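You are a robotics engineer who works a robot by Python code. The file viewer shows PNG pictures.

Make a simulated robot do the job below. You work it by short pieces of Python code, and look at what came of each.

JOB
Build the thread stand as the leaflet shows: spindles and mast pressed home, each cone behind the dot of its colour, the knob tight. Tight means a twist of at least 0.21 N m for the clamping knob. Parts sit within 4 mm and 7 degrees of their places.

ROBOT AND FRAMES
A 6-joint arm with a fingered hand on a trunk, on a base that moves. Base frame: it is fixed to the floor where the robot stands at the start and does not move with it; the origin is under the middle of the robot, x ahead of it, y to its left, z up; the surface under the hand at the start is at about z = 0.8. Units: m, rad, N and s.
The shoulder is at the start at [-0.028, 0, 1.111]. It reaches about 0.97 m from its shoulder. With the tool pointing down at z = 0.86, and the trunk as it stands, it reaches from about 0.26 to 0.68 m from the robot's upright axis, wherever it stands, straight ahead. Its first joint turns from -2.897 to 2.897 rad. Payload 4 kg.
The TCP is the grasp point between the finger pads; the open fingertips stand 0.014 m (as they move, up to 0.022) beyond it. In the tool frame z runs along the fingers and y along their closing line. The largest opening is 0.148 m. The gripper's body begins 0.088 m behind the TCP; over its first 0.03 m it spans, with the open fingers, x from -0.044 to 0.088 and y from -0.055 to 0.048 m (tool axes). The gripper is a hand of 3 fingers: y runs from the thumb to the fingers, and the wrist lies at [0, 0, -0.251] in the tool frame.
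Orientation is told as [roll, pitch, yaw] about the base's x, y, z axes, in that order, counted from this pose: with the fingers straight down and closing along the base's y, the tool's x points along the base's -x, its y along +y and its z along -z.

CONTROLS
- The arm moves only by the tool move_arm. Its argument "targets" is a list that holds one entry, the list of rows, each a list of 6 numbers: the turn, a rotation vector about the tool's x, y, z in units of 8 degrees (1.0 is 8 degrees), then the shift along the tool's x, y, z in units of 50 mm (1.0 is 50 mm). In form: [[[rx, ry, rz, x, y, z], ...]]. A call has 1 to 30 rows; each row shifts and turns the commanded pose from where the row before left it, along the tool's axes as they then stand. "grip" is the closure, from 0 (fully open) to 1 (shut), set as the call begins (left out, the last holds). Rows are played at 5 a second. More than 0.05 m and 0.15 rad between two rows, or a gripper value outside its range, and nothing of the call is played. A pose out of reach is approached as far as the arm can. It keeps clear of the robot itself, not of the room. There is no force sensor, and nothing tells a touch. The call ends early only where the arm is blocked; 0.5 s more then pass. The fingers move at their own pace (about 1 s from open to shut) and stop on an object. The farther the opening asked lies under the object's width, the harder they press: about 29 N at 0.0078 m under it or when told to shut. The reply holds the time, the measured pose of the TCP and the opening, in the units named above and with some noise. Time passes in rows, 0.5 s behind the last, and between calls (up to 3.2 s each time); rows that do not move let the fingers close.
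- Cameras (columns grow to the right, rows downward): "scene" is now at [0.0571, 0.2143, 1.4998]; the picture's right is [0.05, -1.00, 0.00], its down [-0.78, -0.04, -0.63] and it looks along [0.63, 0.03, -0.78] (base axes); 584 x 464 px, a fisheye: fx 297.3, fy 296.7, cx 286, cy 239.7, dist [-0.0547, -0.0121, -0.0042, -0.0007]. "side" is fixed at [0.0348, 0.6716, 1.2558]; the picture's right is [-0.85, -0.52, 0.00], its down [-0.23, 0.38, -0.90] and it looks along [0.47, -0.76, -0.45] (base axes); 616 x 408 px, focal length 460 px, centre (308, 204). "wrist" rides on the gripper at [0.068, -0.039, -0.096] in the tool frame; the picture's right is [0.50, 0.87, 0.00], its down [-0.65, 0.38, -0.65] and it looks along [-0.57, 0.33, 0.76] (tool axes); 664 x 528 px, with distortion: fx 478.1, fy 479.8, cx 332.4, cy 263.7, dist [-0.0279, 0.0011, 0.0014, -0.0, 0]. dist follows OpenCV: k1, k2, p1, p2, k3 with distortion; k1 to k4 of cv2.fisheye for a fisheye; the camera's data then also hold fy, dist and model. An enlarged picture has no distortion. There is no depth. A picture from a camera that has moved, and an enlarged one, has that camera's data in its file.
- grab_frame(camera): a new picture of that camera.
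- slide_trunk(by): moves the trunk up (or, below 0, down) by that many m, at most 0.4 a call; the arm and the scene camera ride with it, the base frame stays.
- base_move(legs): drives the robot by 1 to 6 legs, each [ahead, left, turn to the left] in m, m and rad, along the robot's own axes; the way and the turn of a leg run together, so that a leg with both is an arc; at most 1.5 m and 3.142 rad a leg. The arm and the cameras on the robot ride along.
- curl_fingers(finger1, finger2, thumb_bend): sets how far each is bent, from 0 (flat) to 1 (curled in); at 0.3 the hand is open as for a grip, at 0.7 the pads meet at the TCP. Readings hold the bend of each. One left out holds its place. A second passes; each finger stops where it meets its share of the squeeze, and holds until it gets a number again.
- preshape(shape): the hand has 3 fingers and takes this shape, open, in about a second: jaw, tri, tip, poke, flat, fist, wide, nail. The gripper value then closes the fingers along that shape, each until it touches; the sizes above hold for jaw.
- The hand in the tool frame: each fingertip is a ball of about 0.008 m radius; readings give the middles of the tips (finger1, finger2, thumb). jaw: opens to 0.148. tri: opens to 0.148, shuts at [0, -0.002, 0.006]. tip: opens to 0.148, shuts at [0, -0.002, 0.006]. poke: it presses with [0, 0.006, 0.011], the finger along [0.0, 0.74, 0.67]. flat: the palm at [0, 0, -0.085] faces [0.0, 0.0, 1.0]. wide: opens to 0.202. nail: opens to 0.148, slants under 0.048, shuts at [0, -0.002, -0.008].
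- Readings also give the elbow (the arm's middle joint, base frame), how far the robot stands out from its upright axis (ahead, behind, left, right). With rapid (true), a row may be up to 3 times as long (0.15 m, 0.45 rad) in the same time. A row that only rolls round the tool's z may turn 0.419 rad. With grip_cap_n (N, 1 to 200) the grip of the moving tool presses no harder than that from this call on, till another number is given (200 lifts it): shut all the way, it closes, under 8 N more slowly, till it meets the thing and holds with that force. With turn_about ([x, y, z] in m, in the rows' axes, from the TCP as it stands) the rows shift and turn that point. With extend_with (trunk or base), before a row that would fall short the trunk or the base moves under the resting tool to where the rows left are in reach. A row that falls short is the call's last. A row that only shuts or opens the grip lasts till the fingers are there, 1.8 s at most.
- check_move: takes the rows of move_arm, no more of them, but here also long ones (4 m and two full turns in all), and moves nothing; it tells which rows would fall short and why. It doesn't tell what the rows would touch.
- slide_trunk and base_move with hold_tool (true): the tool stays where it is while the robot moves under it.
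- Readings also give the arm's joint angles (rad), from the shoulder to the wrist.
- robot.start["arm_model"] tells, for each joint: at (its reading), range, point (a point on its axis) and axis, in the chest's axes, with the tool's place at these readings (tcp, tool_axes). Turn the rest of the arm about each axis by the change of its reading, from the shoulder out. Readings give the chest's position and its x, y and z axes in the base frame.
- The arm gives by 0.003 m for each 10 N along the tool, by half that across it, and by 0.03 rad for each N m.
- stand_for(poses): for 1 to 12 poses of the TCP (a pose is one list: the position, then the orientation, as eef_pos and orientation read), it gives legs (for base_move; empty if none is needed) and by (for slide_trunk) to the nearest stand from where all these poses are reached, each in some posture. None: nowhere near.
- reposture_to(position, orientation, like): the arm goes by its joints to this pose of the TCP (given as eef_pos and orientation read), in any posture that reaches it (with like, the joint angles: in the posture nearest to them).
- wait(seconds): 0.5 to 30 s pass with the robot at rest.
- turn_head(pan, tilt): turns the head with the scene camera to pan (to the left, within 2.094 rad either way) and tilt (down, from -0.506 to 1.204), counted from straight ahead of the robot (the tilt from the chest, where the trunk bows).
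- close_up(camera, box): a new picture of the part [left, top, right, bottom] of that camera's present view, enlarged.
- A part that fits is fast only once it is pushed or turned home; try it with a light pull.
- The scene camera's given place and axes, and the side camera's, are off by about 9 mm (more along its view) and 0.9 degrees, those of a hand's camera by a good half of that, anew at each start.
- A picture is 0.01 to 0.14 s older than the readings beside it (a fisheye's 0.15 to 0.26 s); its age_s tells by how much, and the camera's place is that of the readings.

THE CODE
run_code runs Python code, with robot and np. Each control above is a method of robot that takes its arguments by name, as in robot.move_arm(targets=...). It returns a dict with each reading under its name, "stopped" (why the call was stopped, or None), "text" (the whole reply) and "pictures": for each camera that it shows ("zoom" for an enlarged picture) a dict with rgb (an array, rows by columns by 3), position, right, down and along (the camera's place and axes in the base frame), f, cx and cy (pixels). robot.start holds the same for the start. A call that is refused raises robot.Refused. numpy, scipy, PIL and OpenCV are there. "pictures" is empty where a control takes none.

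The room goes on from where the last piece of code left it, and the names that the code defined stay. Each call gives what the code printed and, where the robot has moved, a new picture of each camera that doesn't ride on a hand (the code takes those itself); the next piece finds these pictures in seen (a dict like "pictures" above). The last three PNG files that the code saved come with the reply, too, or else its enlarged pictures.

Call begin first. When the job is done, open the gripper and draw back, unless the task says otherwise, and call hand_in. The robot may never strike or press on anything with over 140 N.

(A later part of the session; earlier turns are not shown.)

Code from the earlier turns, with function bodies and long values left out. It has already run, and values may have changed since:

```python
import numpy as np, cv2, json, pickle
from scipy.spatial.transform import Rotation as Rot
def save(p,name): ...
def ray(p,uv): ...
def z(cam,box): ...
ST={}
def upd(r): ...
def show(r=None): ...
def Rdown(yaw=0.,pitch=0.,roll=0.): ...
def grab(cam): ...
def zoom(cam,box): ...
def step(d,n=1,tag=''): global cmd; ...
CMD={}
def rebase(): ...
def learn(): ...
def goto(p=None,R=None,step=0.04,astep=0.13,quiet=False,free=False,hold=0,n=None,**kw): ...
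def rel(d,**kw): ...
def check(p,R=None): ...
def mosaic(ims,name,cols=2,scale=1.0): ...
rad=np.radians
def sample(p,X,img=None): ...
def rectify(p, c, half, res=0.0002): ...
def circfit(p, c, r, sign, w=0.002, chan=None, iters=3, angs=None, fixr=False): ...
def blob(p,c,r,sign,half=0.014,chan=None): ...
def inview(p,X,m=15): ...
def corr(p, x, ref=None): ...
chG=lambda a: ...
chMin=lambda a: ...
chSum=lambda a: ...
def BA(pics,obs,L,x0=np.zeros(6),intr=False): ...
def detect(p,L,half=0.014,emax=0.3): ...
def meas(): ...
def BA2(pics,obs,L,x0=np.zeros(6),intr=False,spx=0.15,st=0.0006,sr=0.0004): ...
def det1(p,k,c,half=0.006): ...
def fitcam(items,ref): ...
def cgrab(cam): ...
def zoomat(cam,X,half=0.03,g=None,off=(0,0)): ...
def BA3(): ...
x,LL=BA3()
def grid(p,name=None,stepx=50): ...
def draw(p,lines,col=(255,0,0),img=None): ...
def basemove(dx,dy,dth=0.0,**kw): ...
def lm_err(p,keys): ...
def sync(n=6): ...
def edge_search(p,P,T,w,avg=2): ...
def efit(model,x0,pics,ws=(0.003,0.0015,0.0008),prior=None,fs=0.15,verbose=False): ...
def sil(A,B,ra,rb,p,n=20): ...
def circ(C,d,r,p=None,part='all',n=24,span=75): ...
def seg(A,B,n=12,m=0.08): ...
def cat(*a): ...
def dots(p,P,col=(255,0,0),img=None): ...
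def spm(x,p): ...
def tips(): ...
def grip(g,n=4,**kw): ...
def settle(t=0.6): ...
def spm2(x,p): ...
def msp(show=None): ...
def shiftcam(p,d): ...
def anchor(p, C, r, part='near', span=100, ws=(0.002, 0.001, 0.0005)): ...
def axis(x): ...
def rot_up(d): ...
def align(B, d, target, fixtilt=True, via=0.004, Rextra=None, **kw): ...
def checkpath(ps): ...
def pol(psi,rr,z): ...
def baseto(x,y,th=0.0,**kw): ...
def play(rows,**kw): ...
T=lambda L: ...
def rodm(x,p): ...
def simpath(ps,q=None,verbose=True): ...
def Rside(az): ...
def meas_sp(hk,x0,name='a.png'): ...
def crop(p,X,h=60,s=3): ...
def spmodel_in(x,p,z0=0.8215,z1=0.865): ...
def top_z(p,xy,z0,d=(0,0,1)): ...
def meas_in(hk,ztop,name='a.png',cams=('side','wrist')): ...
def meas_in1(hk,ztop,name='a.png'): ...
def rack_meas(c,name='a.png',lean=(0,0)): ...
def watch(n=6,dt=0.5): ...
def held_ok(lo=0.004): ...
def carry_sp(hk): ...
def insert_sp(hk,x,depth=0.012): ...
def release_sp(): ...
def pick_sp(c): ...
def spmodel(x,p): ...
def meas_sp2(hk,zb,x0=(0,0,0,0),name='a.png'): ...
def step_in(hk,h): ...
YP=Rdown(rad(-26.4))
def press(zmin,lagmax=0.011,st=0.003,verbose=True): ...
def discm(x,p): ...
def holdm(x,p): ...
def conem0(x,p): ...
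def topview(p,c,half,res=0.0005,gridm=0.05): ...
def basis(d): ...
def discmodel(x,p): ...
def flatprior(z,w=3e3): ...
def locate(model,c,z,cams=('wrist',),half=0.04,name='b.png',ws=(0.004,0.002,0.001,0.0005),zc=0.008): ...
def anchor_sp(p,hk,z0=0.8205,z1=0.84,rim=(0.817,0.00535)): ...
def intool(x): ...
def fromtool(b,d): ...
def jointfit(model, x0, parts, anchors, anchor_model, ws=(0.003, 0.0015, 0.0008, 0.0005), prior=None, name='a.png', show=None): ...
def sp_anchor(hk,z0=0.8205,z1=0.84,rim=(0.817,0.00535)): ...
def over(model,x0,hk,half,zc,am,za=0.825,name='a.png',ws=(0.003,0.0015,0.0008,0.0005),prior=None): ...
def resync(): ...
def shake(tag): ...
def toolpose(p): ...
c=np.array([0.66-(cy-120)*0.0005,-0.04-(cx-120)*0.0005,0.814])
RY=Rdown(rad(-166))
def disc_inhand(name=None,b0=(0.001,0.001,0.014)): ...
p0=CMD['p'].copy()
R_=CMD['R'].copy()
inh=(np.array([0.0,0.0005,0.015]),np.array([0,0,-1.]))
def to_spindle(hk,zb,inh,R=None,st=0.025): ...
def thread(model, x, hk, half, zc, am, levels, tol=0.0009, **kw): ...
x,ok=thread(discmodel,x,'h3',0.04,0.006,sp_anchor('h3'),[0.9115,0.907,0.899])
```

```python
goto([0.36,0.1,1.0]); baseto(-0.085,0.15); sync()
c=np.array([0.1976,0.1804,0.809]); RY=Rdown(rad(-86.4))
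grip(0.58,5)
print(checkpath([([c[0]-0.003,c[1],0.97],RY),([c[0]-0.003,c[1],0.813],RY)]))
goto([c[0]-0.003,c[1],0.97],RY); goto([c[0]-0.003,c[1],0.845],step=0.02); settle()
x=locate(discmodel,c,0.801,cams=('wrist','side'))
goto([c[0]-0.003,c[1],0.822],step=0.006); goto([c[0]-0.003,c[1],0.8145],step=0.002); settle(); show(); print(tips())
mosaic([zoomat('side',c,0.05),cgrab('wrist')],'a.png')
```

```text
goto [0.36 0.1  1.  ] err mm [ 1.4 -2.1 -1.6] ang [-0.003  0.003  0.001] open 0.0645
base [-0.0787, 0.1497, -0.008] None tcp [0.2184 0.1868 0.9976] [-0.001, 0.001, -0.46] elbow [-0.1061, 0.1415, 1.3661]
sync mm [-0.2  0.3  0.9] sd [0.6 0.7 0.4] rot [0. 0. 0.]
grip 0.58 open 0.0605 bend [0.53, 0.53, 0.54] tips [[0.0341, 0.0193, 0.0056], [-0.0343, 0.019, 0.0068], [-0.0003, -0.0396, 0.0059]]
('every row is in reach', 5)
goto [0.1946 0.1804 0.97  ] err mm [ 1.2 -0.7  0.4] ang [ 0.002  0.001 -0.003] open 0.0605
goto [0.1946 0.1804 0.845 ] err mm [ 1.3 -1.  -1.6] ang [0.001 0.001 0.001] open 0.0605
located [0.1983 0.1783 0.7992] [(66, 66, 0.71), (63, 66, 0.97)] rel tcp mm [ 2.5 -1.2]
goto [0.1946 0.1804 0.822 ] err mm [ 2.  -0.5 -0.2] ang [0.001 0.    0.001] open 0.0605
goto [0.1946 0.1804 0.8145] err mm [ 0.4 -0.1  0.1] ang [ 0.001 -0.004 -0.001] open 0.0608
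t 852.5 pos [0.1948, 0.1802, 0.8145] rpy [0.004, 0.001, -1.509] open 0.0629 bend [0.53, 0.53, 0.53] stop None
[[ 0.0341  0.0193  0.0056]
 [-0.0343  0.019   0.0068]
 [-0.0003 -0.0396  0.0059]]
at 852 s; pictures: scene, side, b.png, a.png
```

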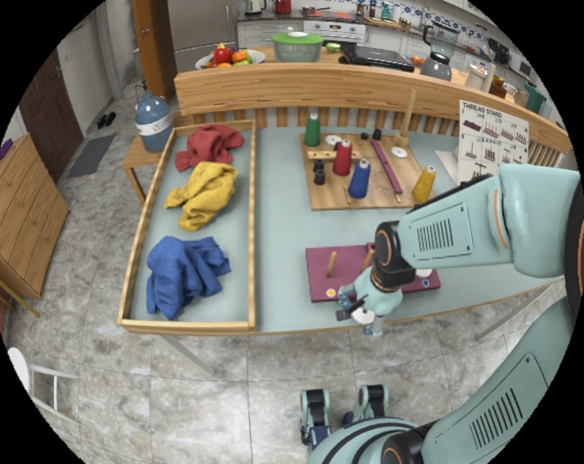

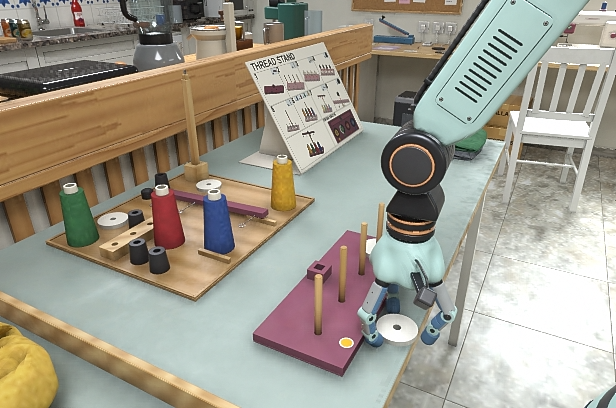

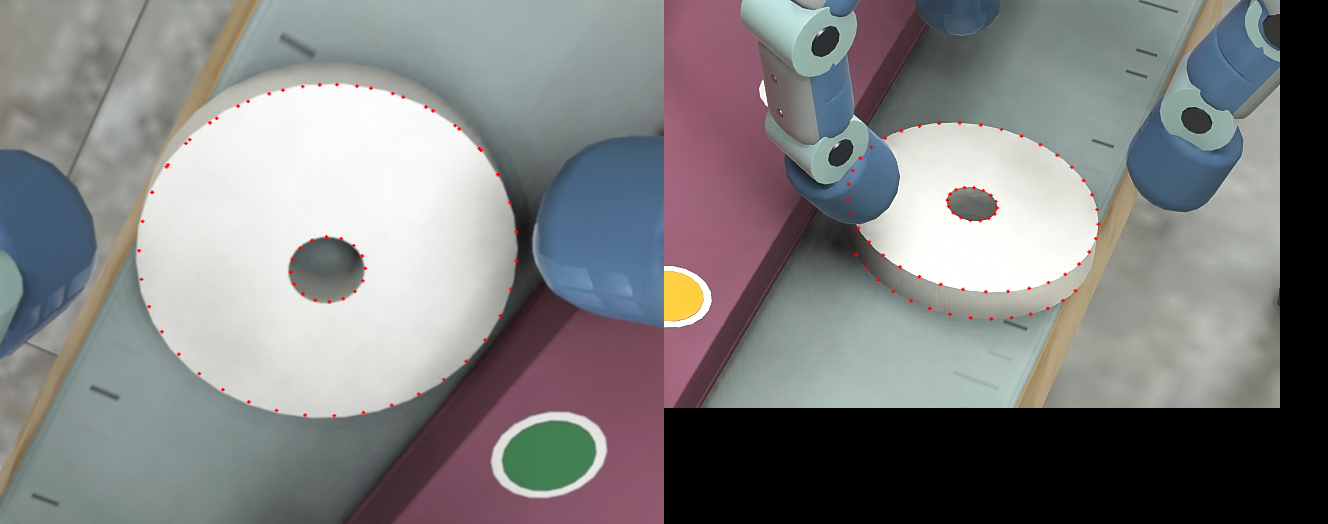

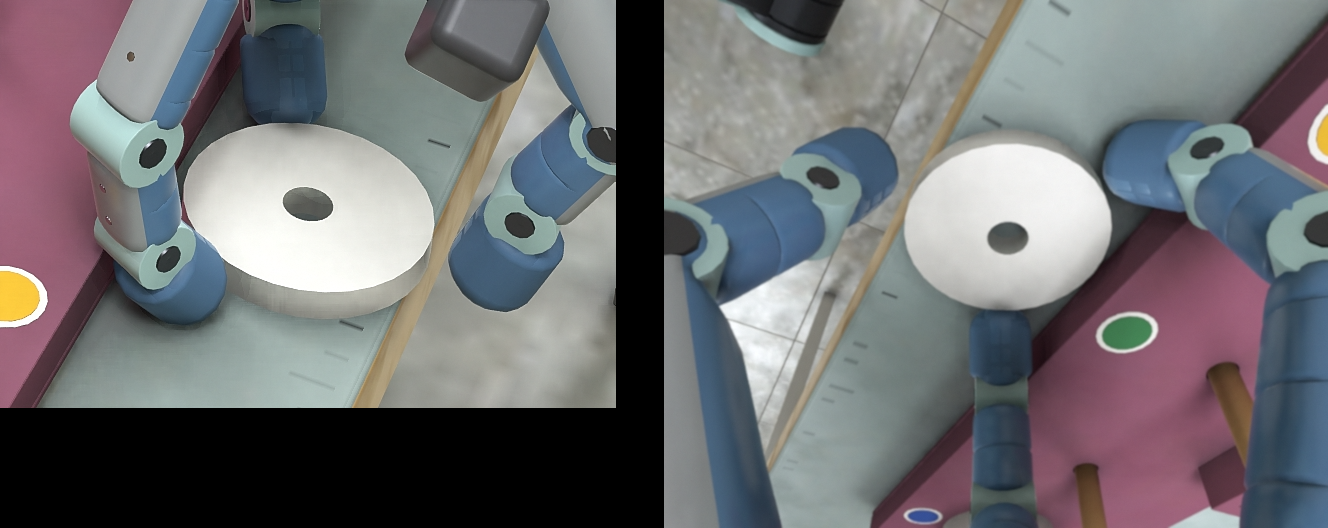

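```python
rel([0,0,-0.0012],step=0.002); settle(); show()
grip(1.0,14,grip_cap_n=2.5); rel([0,0,0.008],step=0.004); settle(); b,d=disc_inhand('a.png')
```

```text
goto [0.1946 0.1804 0.8133] err mm [ 0.3 -0.2  1. ] ang [ 0.001 -0.004 -0.001] open 0.0632
t 853.4 pos [0.1949, 0.1801, 0.8144] rpy [0.004, -0.001, -1.509] open 0.0626 bend [0.53, 0.53, 0.53] stop None
grip 1.0 open 0.053 bend [0.56, 0.55, 0.56] tips [[0.0297, 0.0174, 0.0054], [-0.0306, 0.0182, 0.006], [-0.0003, -0.033, 0.005]]
goto [0.1946 0.1804 0.8213] err mm [-1.4 -0.  -0.9] ang [ 0.001 -0.002 -0.001] open 0.0527
t 858.4 in hand mm [-1.15  2.11 15.66] tilt [0.76 0.26] [(46, 46, 1.0)] 0.0527
at 858 s; pictures: scene, side, a.png
```

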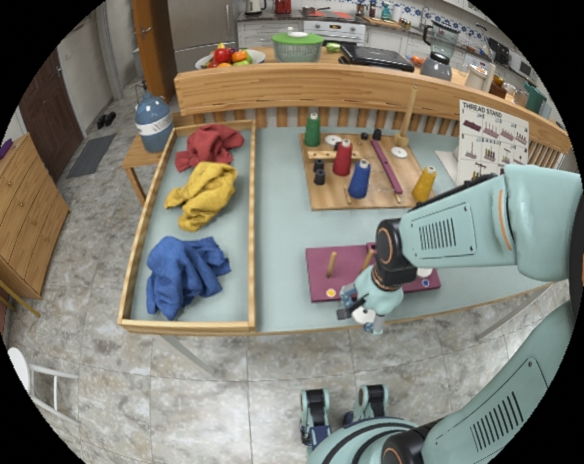

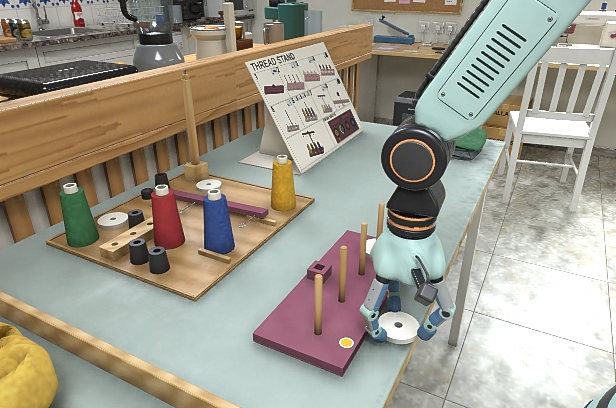

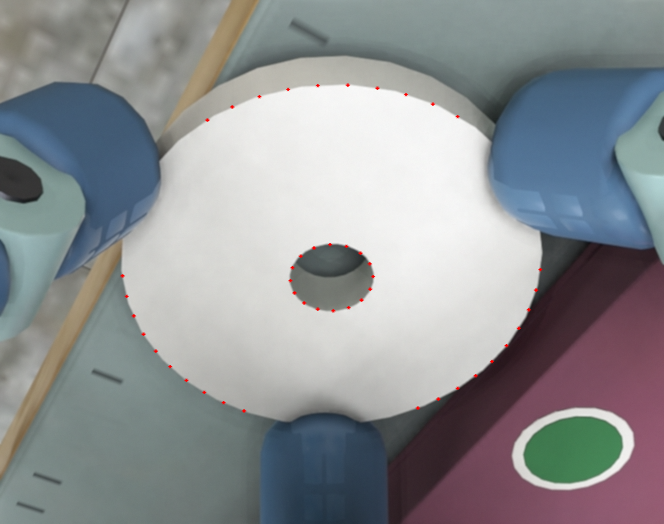

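```python
def place_disc(hk,inh):
    C=LL[hk]; p=np.array([C[0],C[1],0.917])-YP@inh[0]
    goto(p+[0,0,0.015],YP,step=0.02,astep=0.1,quiet=True); goto(p,step=0.006); settle()
    if not held_ok(0.045): return False
    x,ok=over(discmodel,fromtool(*inh),hk,0.04,0.006,sp_anchor(hk))
    if ok: x,ok=thread(discmodel,x,hk,0.04,0.006,sp_anchor(hk),[0.9115,0.907,0.899])
    if not ok: return False
    e=x[:2]-C[:2]; rel([-e[0]*0.7,-e[1]*0.7,-0.01],step=0.005,quiet=True); goto([CMD['p'][0],CMD['p'][1],0.8335],step=0.008); settle(); held_ok()
    grip(0.56,5); goto([CMD['p'][0],CMD['p'][1],0.96],step=0.02)
    p=zoomat('side',C,0.05); xx,info=efit(discmodel,[C[0],C[1],0.817,0,0],[p],prior=lambda v:[(v[0]-C[0])*500,(v[1]-C[1])*500]); print(xx,info); save(dots(p,discmodel(xx,p)[0]),'b.png')
    return True
rel([0,0,0.02],step=0.008,quiet=True); goto([0.222,0.175,0.85],step=0.012,quiet=True); goto([0.222,0.175,0.95],step=0.018,quiet=True); goto([0.29,0.15,0.95],step=0.02,quiet=True)
print(place_disc('h2',(b,np.array([0,0,-1.]))))
```

```text
goto [0.2902 0.0981 0.9327] err mm [ 1.2 -1.  -0.9] ang [ 0.003  0.003 -0.003] open 0.0518
open 0.0514 [[0.0289, 0.0158, 0.0059], [-0.0302, 0.0168, 0.0059], [-0.0009, -0.0329, 0.0062]]
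off mm [ 0.31 -0.46] z 0.9166 tilt [ 0.56 -0.48] wshift [-1.3  0.1 -0.7] [(62, 66, 0.95), (60, 66, 0.97), (44, 44, 0.95)] GOOD
off mm [-0.39  0.76] z 0.9117 tilt [ 0.1  -0.07] wshift [-0.2 -0.4  0.3] [(59, 66, 0.98), (59, 66, 1.0), (44, 44, 0.93)] GOOD
off mm [ 0.66 -0.3 ] z 0.9069 tilt [-0.  -0.1] wshift [-0.7  0.7 -1.2] [(59, 66, 0.97), (60, 66, 1.0), (44, 44, 0.95)] GOOD
off mm [-0.68 -0.22] z 0.899 tilt [0.21 0.35] wshift [ 0.2  0.7 -0.1] [(58, 66, 0.98), (58, 66, 0.93), (40, 44, 0.95)] GOOD
goto [0.29   0.0983 0.8335] err mm [ 1.2 -1.6 -0.1] ang [ 0.003  0.003 -0.004] open 0.0518
open 0.0518 [[0.0294, 0.0156, 0.006], [-0.0302, 0.0168, 0.0059], [-0.0009, -0.0329, 0.0062]]
grip 0.56 open 0.0644 bend [0.53, 0.52, 0.53] tips [[0.0346, 0.02, 0.006], [-0.0362, 0.0202, 0.0066], [0.0006, -0.0398, 0.0053]]
goto [0.29   0.0983 0.96  ] err mm [ 0.7 -1.4  3.5] ang [ 0.003  0.003 -0.004] open 0.0648
[ 0.2922  0.0994  0.817  -0.001  -0.0003] [(61, 66, 0.92)]
True
at 879 s; pictures: scene, side, a.png, b.png
```

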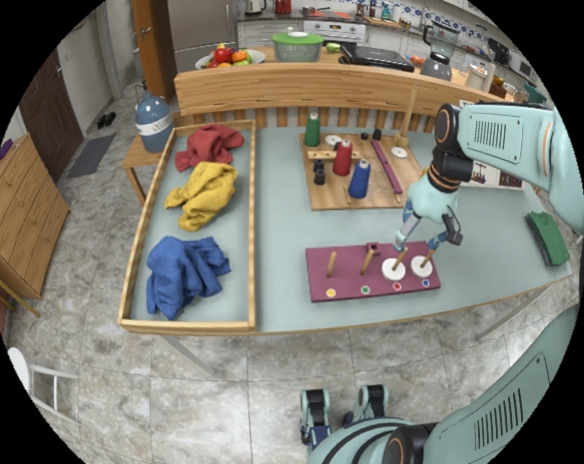

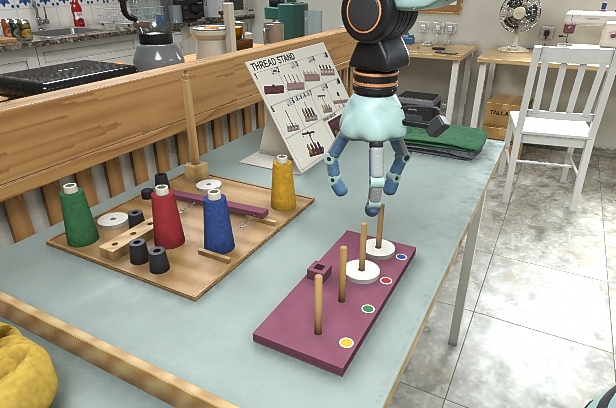

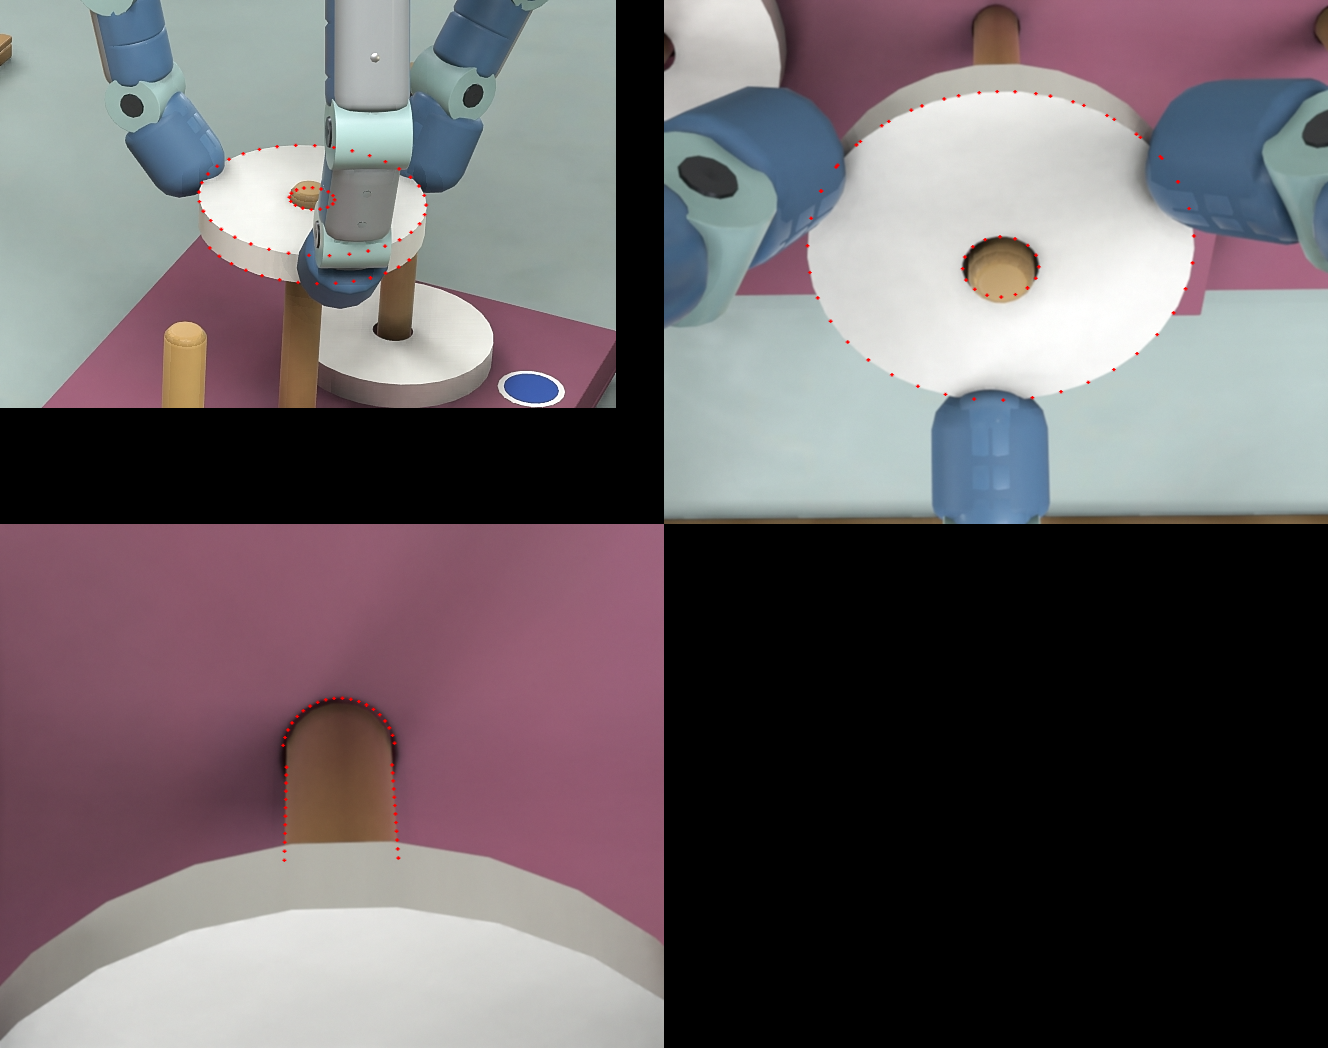

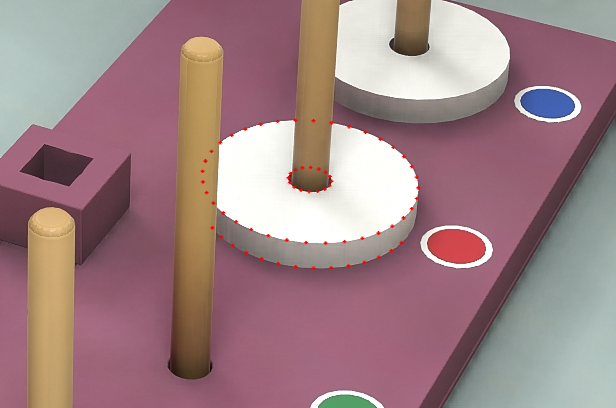

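```python
goto([0.30,0.05,1.0]); baseto(0.06,0.03); sync()
gs=cgrab('side')
RY=Rdown(rad(-150)); c=LL['disc3']
goto([0.5,0.03,1.0],RY)
upd(robot.curl_fingers(finger1=0.3,finger2=0.95,thumb_bend=0.95)); settle(1.5); print(tips(),ST['r']['bend'])
mosaic([grid(gs),zoomat('side',CMD['p']+[0,0,0.04],0.1)],'a.png')
```

```text
goto [0.3  0.05 1.  ] err mm [ 0.7 -0.6 -2. ] ang [ 0.005  0.003 -0.003] open 0.0648
base [0.0511, 0.0244, -0.008] None tcp [ 0.4347 -0.0747  0.998 ] [-0.003, -0.008, -0.47] elbow [0.1138, 0.0205, 1.3559]
sync mm [-1.6  0.8  0.6] sd [0.3 1.  0.8] rot [0. 0. 0.]
goto [0.5  0.03 1.  ] err mm [-0.6 -1.5  0. ] ang [-0.001  0.    -0.003] open 0.0648
[[ 0.0488  0.0277  0.0064]
 [-0.0176  0.0104  0.0006]
 [-0.0001 -0.0164  0.0004]] [0.44, 0.66, 0.61]
at 894 s; pictures: scene, side, a.png
```

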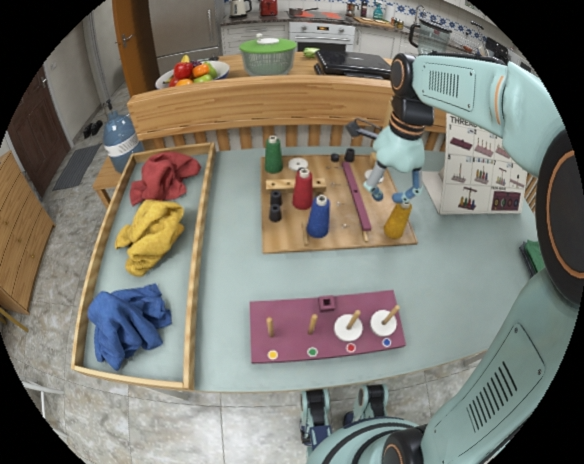

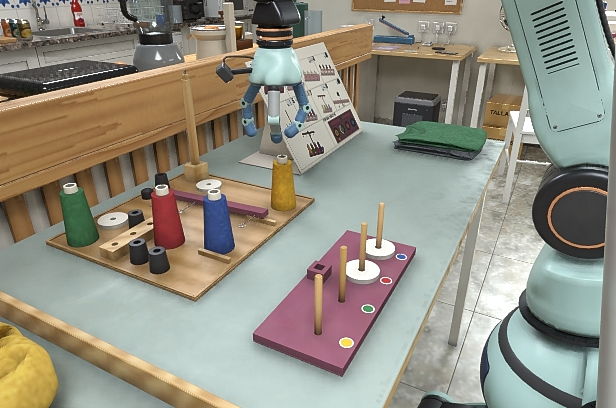

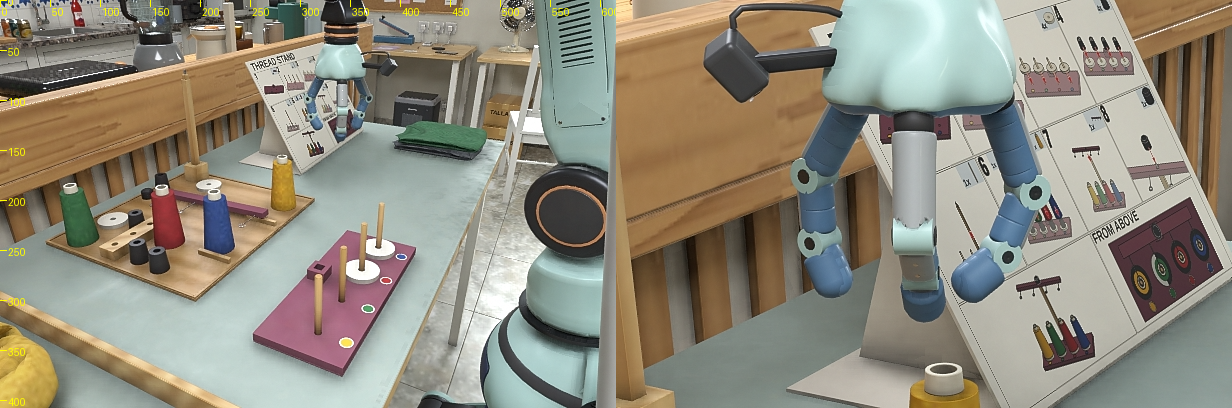

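```python
grip(0.3,5,grip_cap_n=10)
upd(robot.curl_fingers(finger1=0.3,finger2=1.0,thumb_bend=0.3)); settle(1.5); print(tips(),ST['r']['bend'])
upd(robot.curl_fingers(thumb_bend=1.0)); settle(1.5); print(tips(),ST['r']['bend'])
save(zoomat('side',CMD['p']+[0,0,0.04],0.1),'a.png')
bx,by,_=ST['r']['robot x, y, heading']
for uv in [(483,375),(490,340),(505,322),(518,305),(522,270),(524,205)]:
    o,d=ray(gs,uv); P=o+d*(by-o[1])/d[1]; print(uv,P-[bx,0,0])
```

```text
grip 0.3 open 0.1008 bend [0.42, 0.42, 0.43] tips [[0.052, 0.0308, 0.0055], [-0.0512, 0.0296, 0.0068], [0.0001, -0.06, 0.0061]]
[[ 0.072   0.0412  0.0062]
 [-0.0027  0.0019 -0.0097]
 [ 0.0001 -0.0796  0.0071]] [0.3, 0.76, 0.32]
[[ 0.072   0.0412  0.0062]
 [ 0.0187 -0.0106 -0.0463]
 [-0.0001  0.0132 -0.0124]] [0.3, 1.0, 0.85]
(483, 375) [0.0373 0.0243 0.6366]
(490, 340) [0.0388 0.0243 0.7143]
(505, 322) [0.0234 0.0243 0.759 ]
(518, 305) [0.0114 0.0243 0.7977]
(522, 270) [0.0176 0.0243 0.8599]
(524, 205) [0.0346 0.0243 0.9628]
at 901 s; pictures: scene, side, a.png
```

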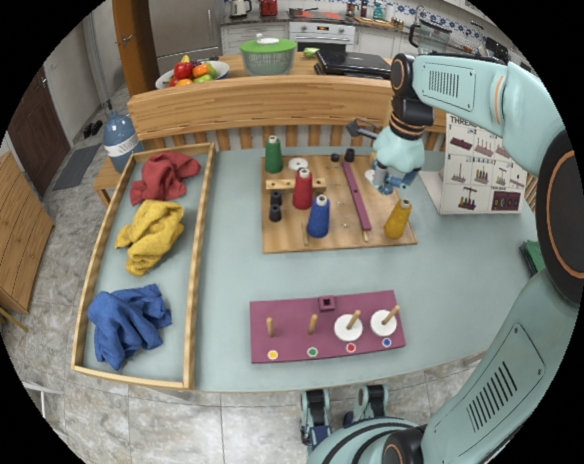

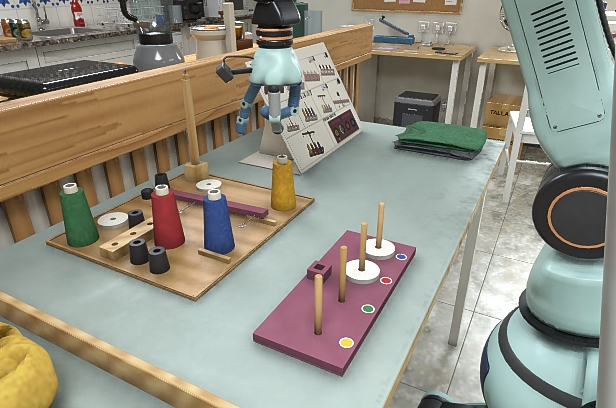

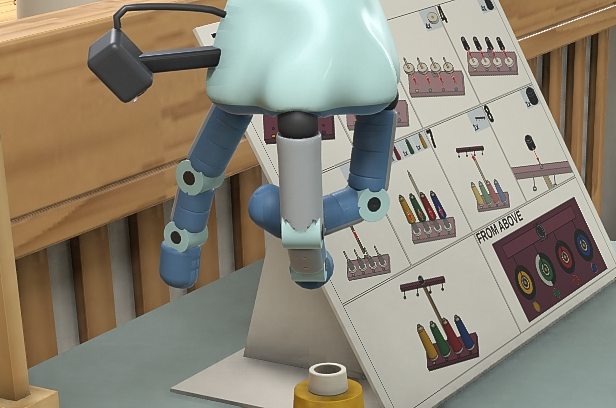

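```python
print(tips())
off=RY@np.array([0.0715,0.0412,0]); P=np.array([c[0],c[1],0])-off
print(P,checkpath([(P+[0,0,0.96],RY),(P+[0,0,0.824],RY)]))
goto(P+[0,0,0.98],step=0.03); goto(P+[0,0,0.84],step=0.02); settle()
a1=zoomat('side',c,0.05)
goto(P+[0,0,0.8245],step=0.003); settle(); show()
a2=zoomat('side',c,0.05)
goto(P+[-0.05,-0.002,0.8245],step=0.005); settle(); show()
a3=zoomat('side',c,0.05); w=cgrab('wrist')
rel([0,0,0.02],step=0.006)
mosaic([a1,a2,a3,w],'a.png')
```

```text
[[ 0.072   0.0412  0.0062]
 [ 0.0187 -0.0106 -0.0463]
 [-0.0001  0.0132 -0.0124]]
[ 0.6728 -0.0445  0.    ] ('every row is in reach', 4)
goto [ 0.6728 -0.0445  0.98  ] err mm [0.6 0.6 0.2] ang [-0.001  0.003 -0.001] open 0.0624
goto [ 0.6728 -0.0445  0.84  ] err mm [ 1.1 -1.3 -1.9] ang [ 0.     0.001 -0.002] open 0.0624
goto [ 0.6728 -0.0445  0.8245] err mm [ 0.1 -0.1  0.7] ang [ 0.001 -0.003 -0.002] open 0.0633
t 907.4 pos [0.6731, -0.0444, 0.8254] rpy [0.001, 0.003, -2.618] open 0.0637 bend [0.29, 1.0, 0.9] stop None
goto [ 0.6228 -0.0465  0.8245] err mm [0.2 0.8 0. ] ang [ 0.    -0.008 -0.002] open 0.0626
t 910.8 pos [0.6227, -0.0454, 0.8243] rpy [0.002, 0.005, -2.617] open 0.0619 bend [0.3, 1.0, 0.9] stop None
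goto [ 0.6228 -0.0465  0.8445] err mm [1.4 1.4 0.1] ang [-0.    -0.001 -0.001] open 0.0621
at 912 s; pictures: scene, side, a.png
```

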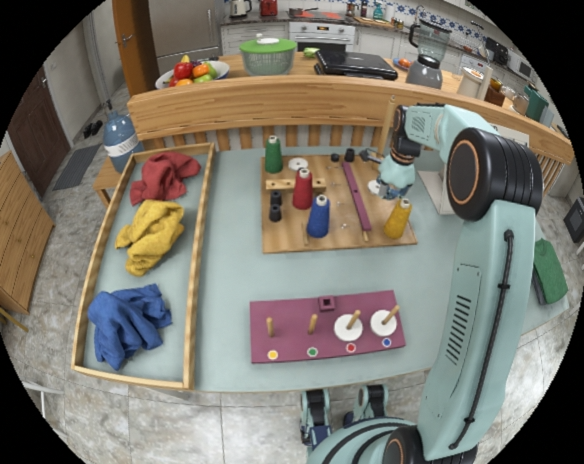

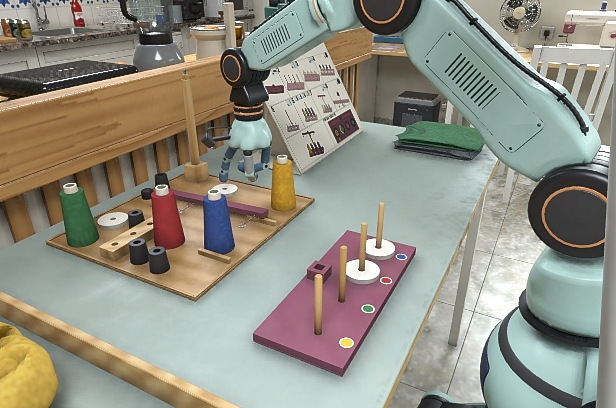

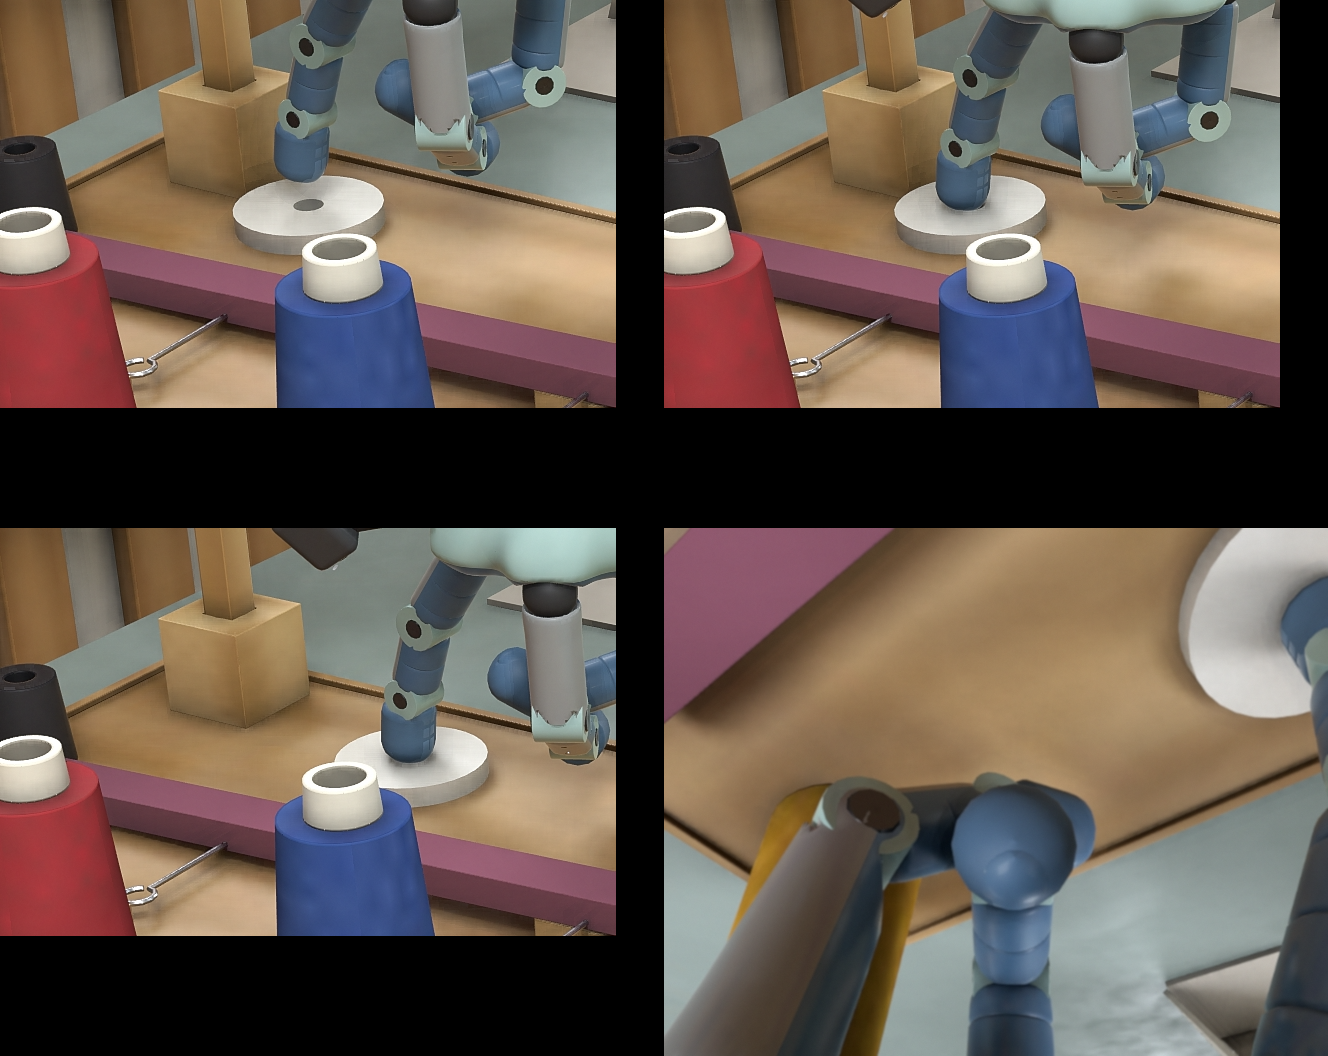

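```python
goto([0.63,-0.03,0.98],step=0.025); goto([0.52,0.03,0.99],Rdown(rad(-90)))
baseto(0.06,0.12); baseto(0.10,0.12); sync()
RY=Rdown(rad(-90)); c=LL['disc2']; off=RY@np.array([0.0725,0.0415,0]); P=np.array([c[0],c[1],0])-off; Q=np.array([0.779,0.137,0])-off
ps=[([0.70,0.09,0.97],RY),([0.735,0.095,0.89],RY),(P+[0,0,0.865],RY),(P+[0,0,0.84],RY)]
print(P,Q,checkpath(ps+[(P+[0,0,0.824],RY)]))
if checkpath(ps)[0].startswith('every'):
    for p,R in ps: goto(p,R,step=0.02)
    settle(); mosaic([zoomat('side',c+[0,-0.02,0.02],0.07),cgrab('wrist')],'a.png')
```

```text
goto [ 0.63 -0.03  0.98] err mm [ 1.2  1.2 -0.1] ang [-0.    -0.001 -0.001] open 0.0621
goto [0.52 0.03 0.99] err mm [ 1.2  1.6 -1.5] ang [ 0.001 -0.003  0.002] open 0.0621
base [0.0589, 0.1245, -0.01] None tcp [0.5289 0.1295 0.9887] [0.002, 0.002, -1.573] elbow [0.1906, 0.1244, 1.3239]
base [0.0994, 0.121, -0.011] None tcp [0.5695 0.1234 0.9895] [0.002, 0.002, -1.573] elbow [0.2332, 0.1213, 1.3235]
sync mm [ 0.6 -0.3  0.6] sd [0.5 0.6 0.5] rot [0. 0. 0.]
[0.76   0.1117 0.    ] [0.7375 0.0645 0.    ] ('every row is in reach', 6)
goto [0.7  0.09 0.97] err mm [ 0.2 -0.3 -1.5] ang [ 0.002 -0.    -0.002] open 0.0621
goto [0.735 0.095 0.89 ] err mm [ 1.4 -0.1 -2.6] ang [ 0.002 -0.002 -0.002] open 0.0621
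goto [0.76   0.1117 0.865 ] err mm [-0.   0.1 -2. ] ang [-0.    -0.002 -0.002] open 0.0621
goto [0.76   0.1117 0.84  ] err mm [-0.   1.7 -1.8] ang [ 0.002 -0.002 -0.002] open 0.0621
at 929 s; pictures: scene, side, a.png
```

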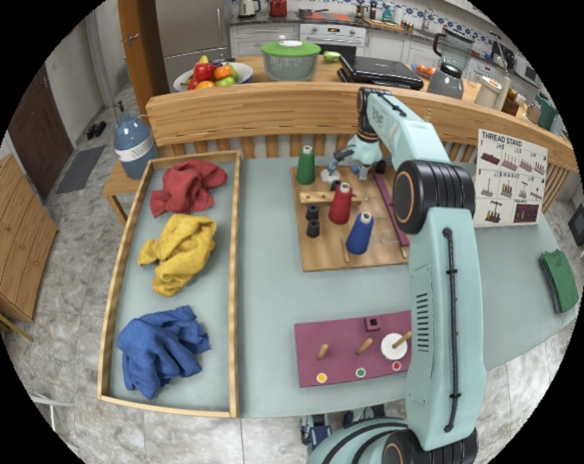

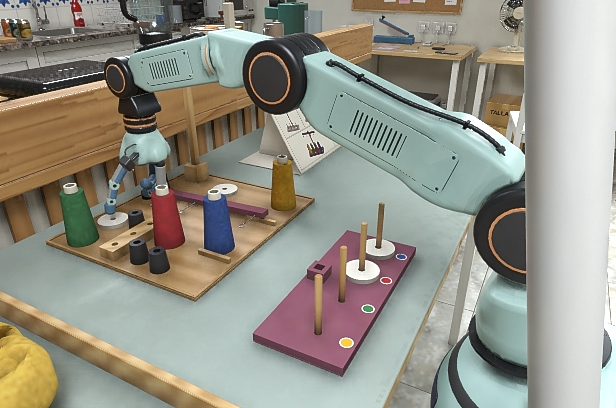

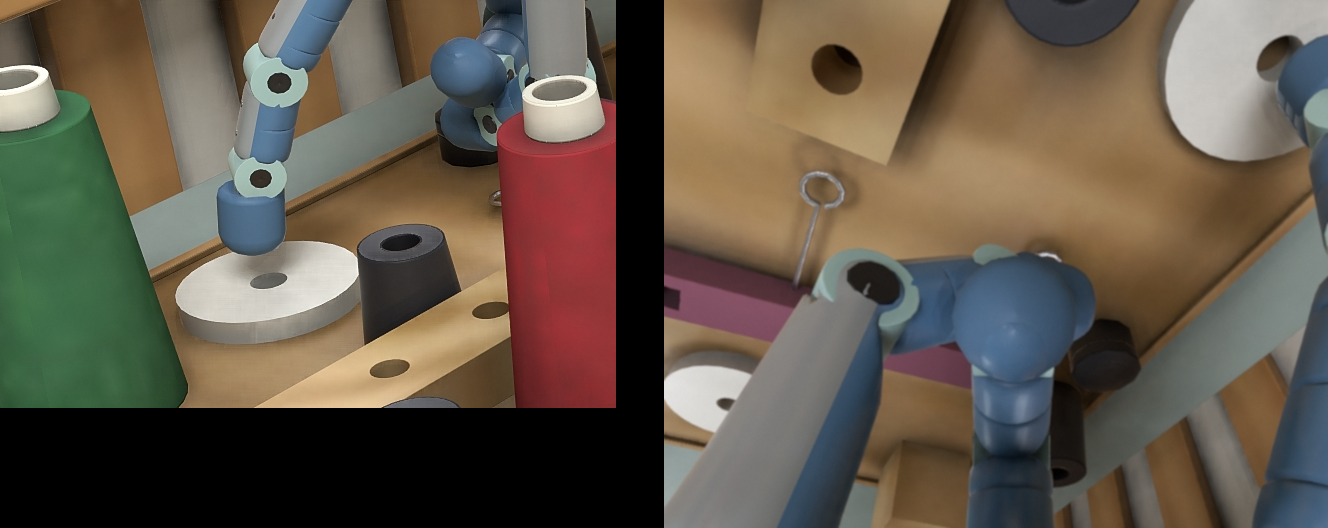

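```python
goto(P+[-0.0015,-0.001,0.8262],step=0.003); settle(); show()
goto(Q+[0,0,0.8262],step=0.005); settle(); show()
a=zoomat('side',[0.78,0.137,0.83],0.07); w=cgrab('wrist')
rel([0,0,0.04],step=0.008); goto([0.71,0.085,0.93],step=0.02); goto([0.68,0.08,0.985],step=0.02)
upd(robot.preshape(shape='tri')); grip(0.56,6)
goto([0.72,0.10,0.93],Rdown(rad(-75)),step=0.02); settle()
x=locate(discmodel,[0.779,0.137],0.806)
mosaic([a,w,topview(cgrab('wrist'),[0.78,0.12,0.814],0.08,0.0003,0.02)],'a.png')
```

```text
goto [0.7585 0.1107 0.8262] err mm [ 1.3  2.1 -1. ] ang [ 0.002 -0.003 -0.002] open 0.0623
t 931.2 pos [0.7598, 0.1129, 0.8256] rpy [0.005, 0.006, -1.574] open 0.0623 bend [0.3, 1.0, 0.9] stop None
goto [0.7375 0.0645 0.8262] err mm [ 0.5  1.8 -0.8] ang [ 0.006 -0.004 -0.003] open 0.0631
t 934.8 pos [0.738, 0.0658, 0.8256] rpy [0.006, 0.007, -1.573] open 0.0627 bend [0.3, 1.0, 0.9] stop None
goto [0.7375 0.0645 0.8662] err mm [ 0.   1.2 -1. ] ang [ 0.005 -0.004 -0.002] open 0.0625
goto [0.71  0.085 0.93 ] err mm [ 0.3  1.  -1.7] ang [ 0.005 -0.004 -0.002] open 0.0625
goto [0.68  0.08  0.985] err mm [-0.5  1.4 -1.9] ang [ 0.005 -0.004 -0.002] open 0.0625
grip 0.56 open 0.065 bend [0.53, 0.52, 0.52] tips [[0.0351, 0.0198, 0.0055], [-0.0353, 0.0193, 0.0053], [-0.0009, -0.0395, 0.0059]]
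goto [0.72 0.1  0.93] err mm [-0.7  0.7 -0.5] ang [0.002 0.001 0.006] open 0.065
located [0.7787 0.1378 0.806 ] [(51, 66, 0.98)] rel tcp mm [59.5 37.3]
at 945 s; pictures: scene, side, b.png, a.png
```

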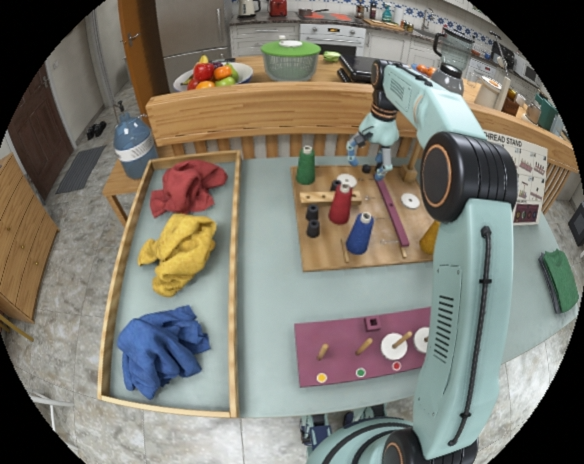

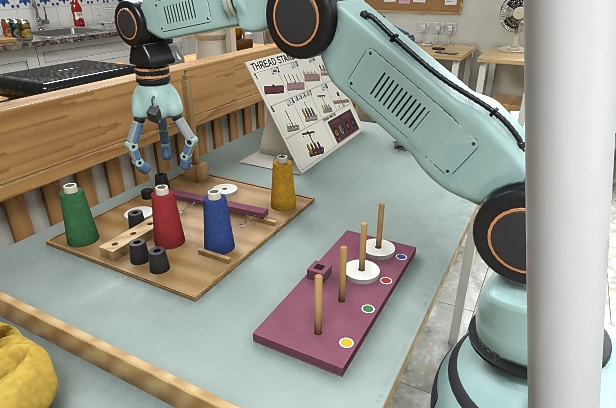

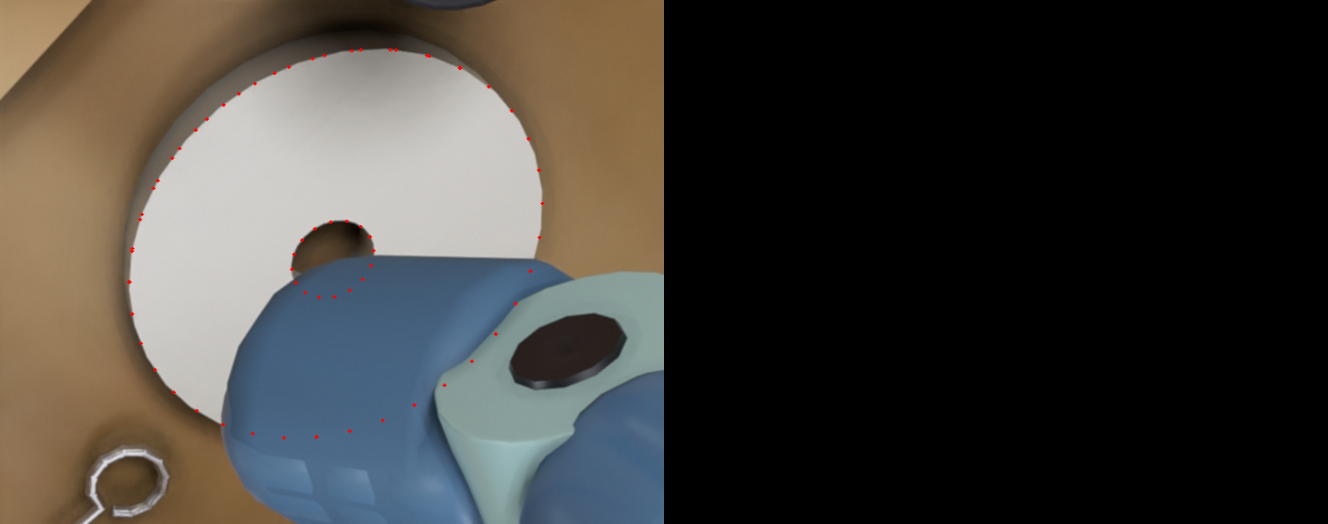

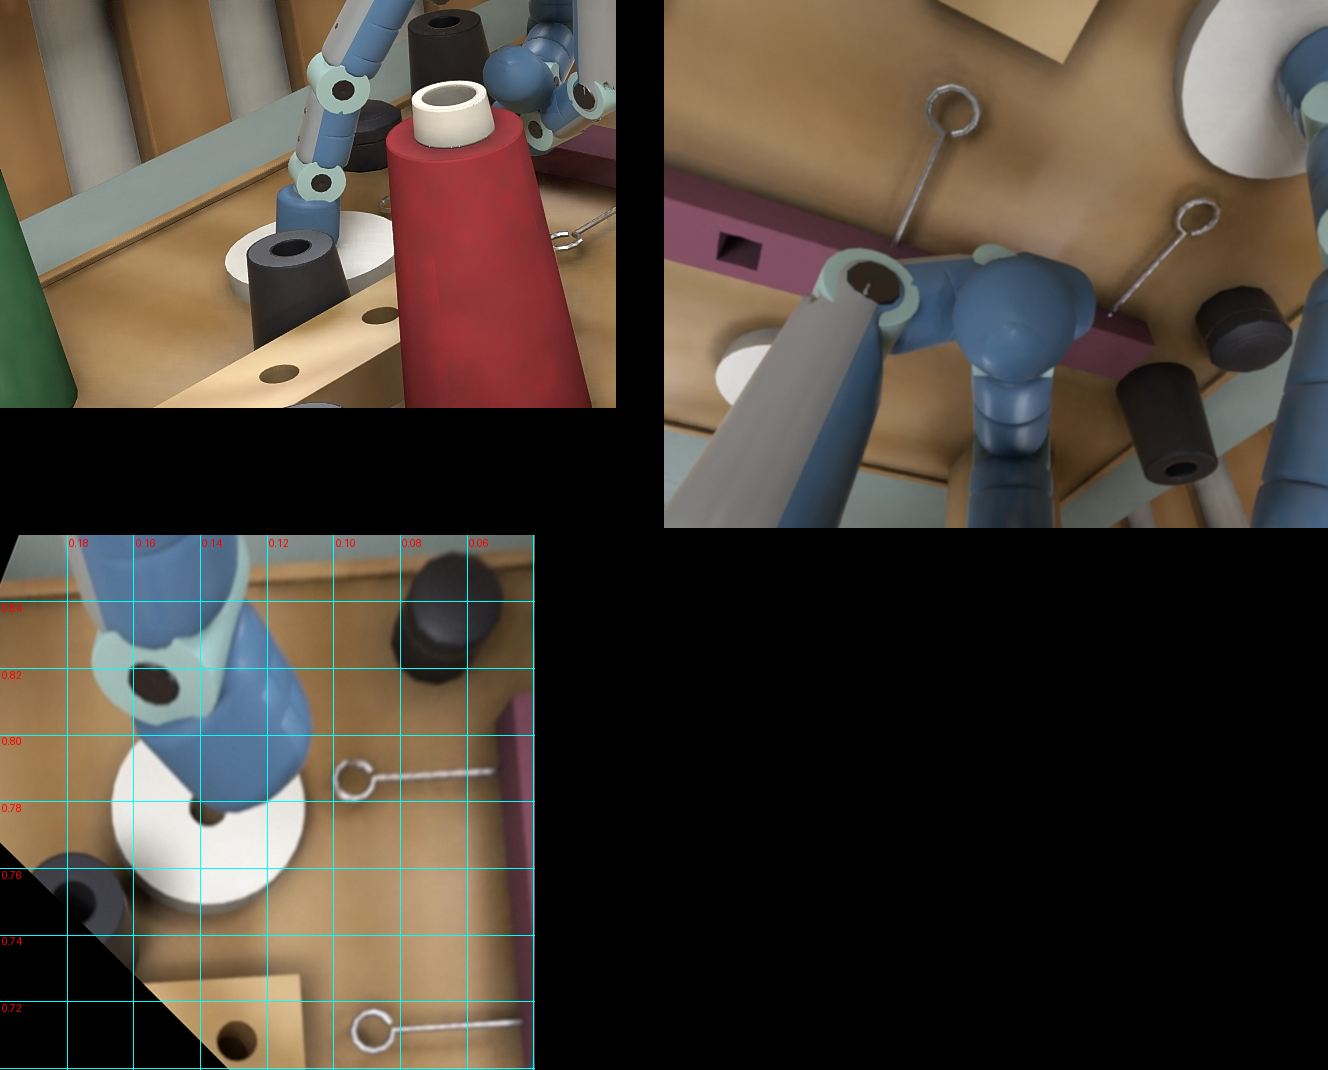

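```python
goto([0.68,0.10,0.96],Rdown(rad(-65)))
baseto(0.115,0.13); sync()
c=np.array([0.7787,0.1378,0.814]); RY=Rdown(rad(-65))
ps=[([0.745,0.125,0.92],RY),([c[0],c[1],0.868],RY)]
print(checkpath(ps+[([c[0],c[1],0.819],RY)]))
def pick_disc(c,zf=0.806):
    settle(); x=locate(discmodel,c,zf)
    e=ST['p']-CMD['p']; print('arm offset mm',np.round(e*1000,1))
    goto([c[0],c[1],zf+0.021],step=0.008); e=0.5*(e+ST['p']-CMD['p'])
    goto([c[0]-e[0]*0.7,c[1]-e[1]*0.7,zf+0.013],step=0.003); settle(); show()
    grip(1.0,14,grip_cap_n=2.5); rel([0,0,0.009],step=0.004); settle()
    return disc_inhand('a.png')
if checkpath(ps)[0].startswith('every'):
    for p,R in ps: goto(p,R,step=0.015)
    b,d=pick_disc(c)
```

```text
goto [0.68 0.1  0.96] err mm [-0.3  0.5 -1.4] ang [ 0.003  0.001 -0.002] open 0.065
base [0.1176, 0.1335, -0.002] None tcp [0.6956 0.1158 0.9585] [-0.001, 0.003, -1.125] elbow [0.3513, 0.1237, 1.2501]
sync mm [-0.3  0.3  0.5] sd [0.6 0.5 0.6] rot [0. 0. 0.]
('every row is in reach', 3)
goto [0.745 0.125 0.92 ] err mm [ 1.  -0.4  0.7] ang [ 0.001  0.    -0.001] open 0.065
goto [0.7787 0.1378 0.868 ] err mm [-1.  -0.5 -1.1] ang [ 0.001  0.    -0.001] open 0.065
located [0.7792 0.1383 0.806 ] [(66, 66, 1.0)] rel tcp mm [1.6 1.1]
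arm offset mm [-1.1 -0.6 -1. ]
goto [0.7787 0.1378 0.827 ] err mm [ 1.2 -0.2  1.1] ang [ 0.002  0.001 -0.001] open 0.065
goto [0.7787 0.1381 0.819 ] err mm [ 0.6 -0.7  1.9] ang [ 0.003 -0.002 -0.001] open 0.0654
t 957.6 pos [0.7793, 0.1375, 0.8209] rpy [0.003, 0.002, -1.135] open 0.0654 bend [0.53, 0.53, 0.52] stop None
grip 1.0 open 0.0527 bend [0.56, 0.55, 0.56] tips [[0.0303, 0.0174, 0.0058], [-0.0301, 0.0178, 0.0054], [-0.0005, -0.0329, 0.0054]]
goto [0.7787 0.1381 0.828 ] err mm [ 0.6 -0.6  0.2] ang [ 0.002 -0.    -0.001] open 0.0527
t 962.9 in hand mm [ 0.6   0.73 15.79] tilt [ 0.3  -0.12] [(46, 46, 1.0)] 0.0526
at 963 s; pictures: scene, side, b.png, a.png
```

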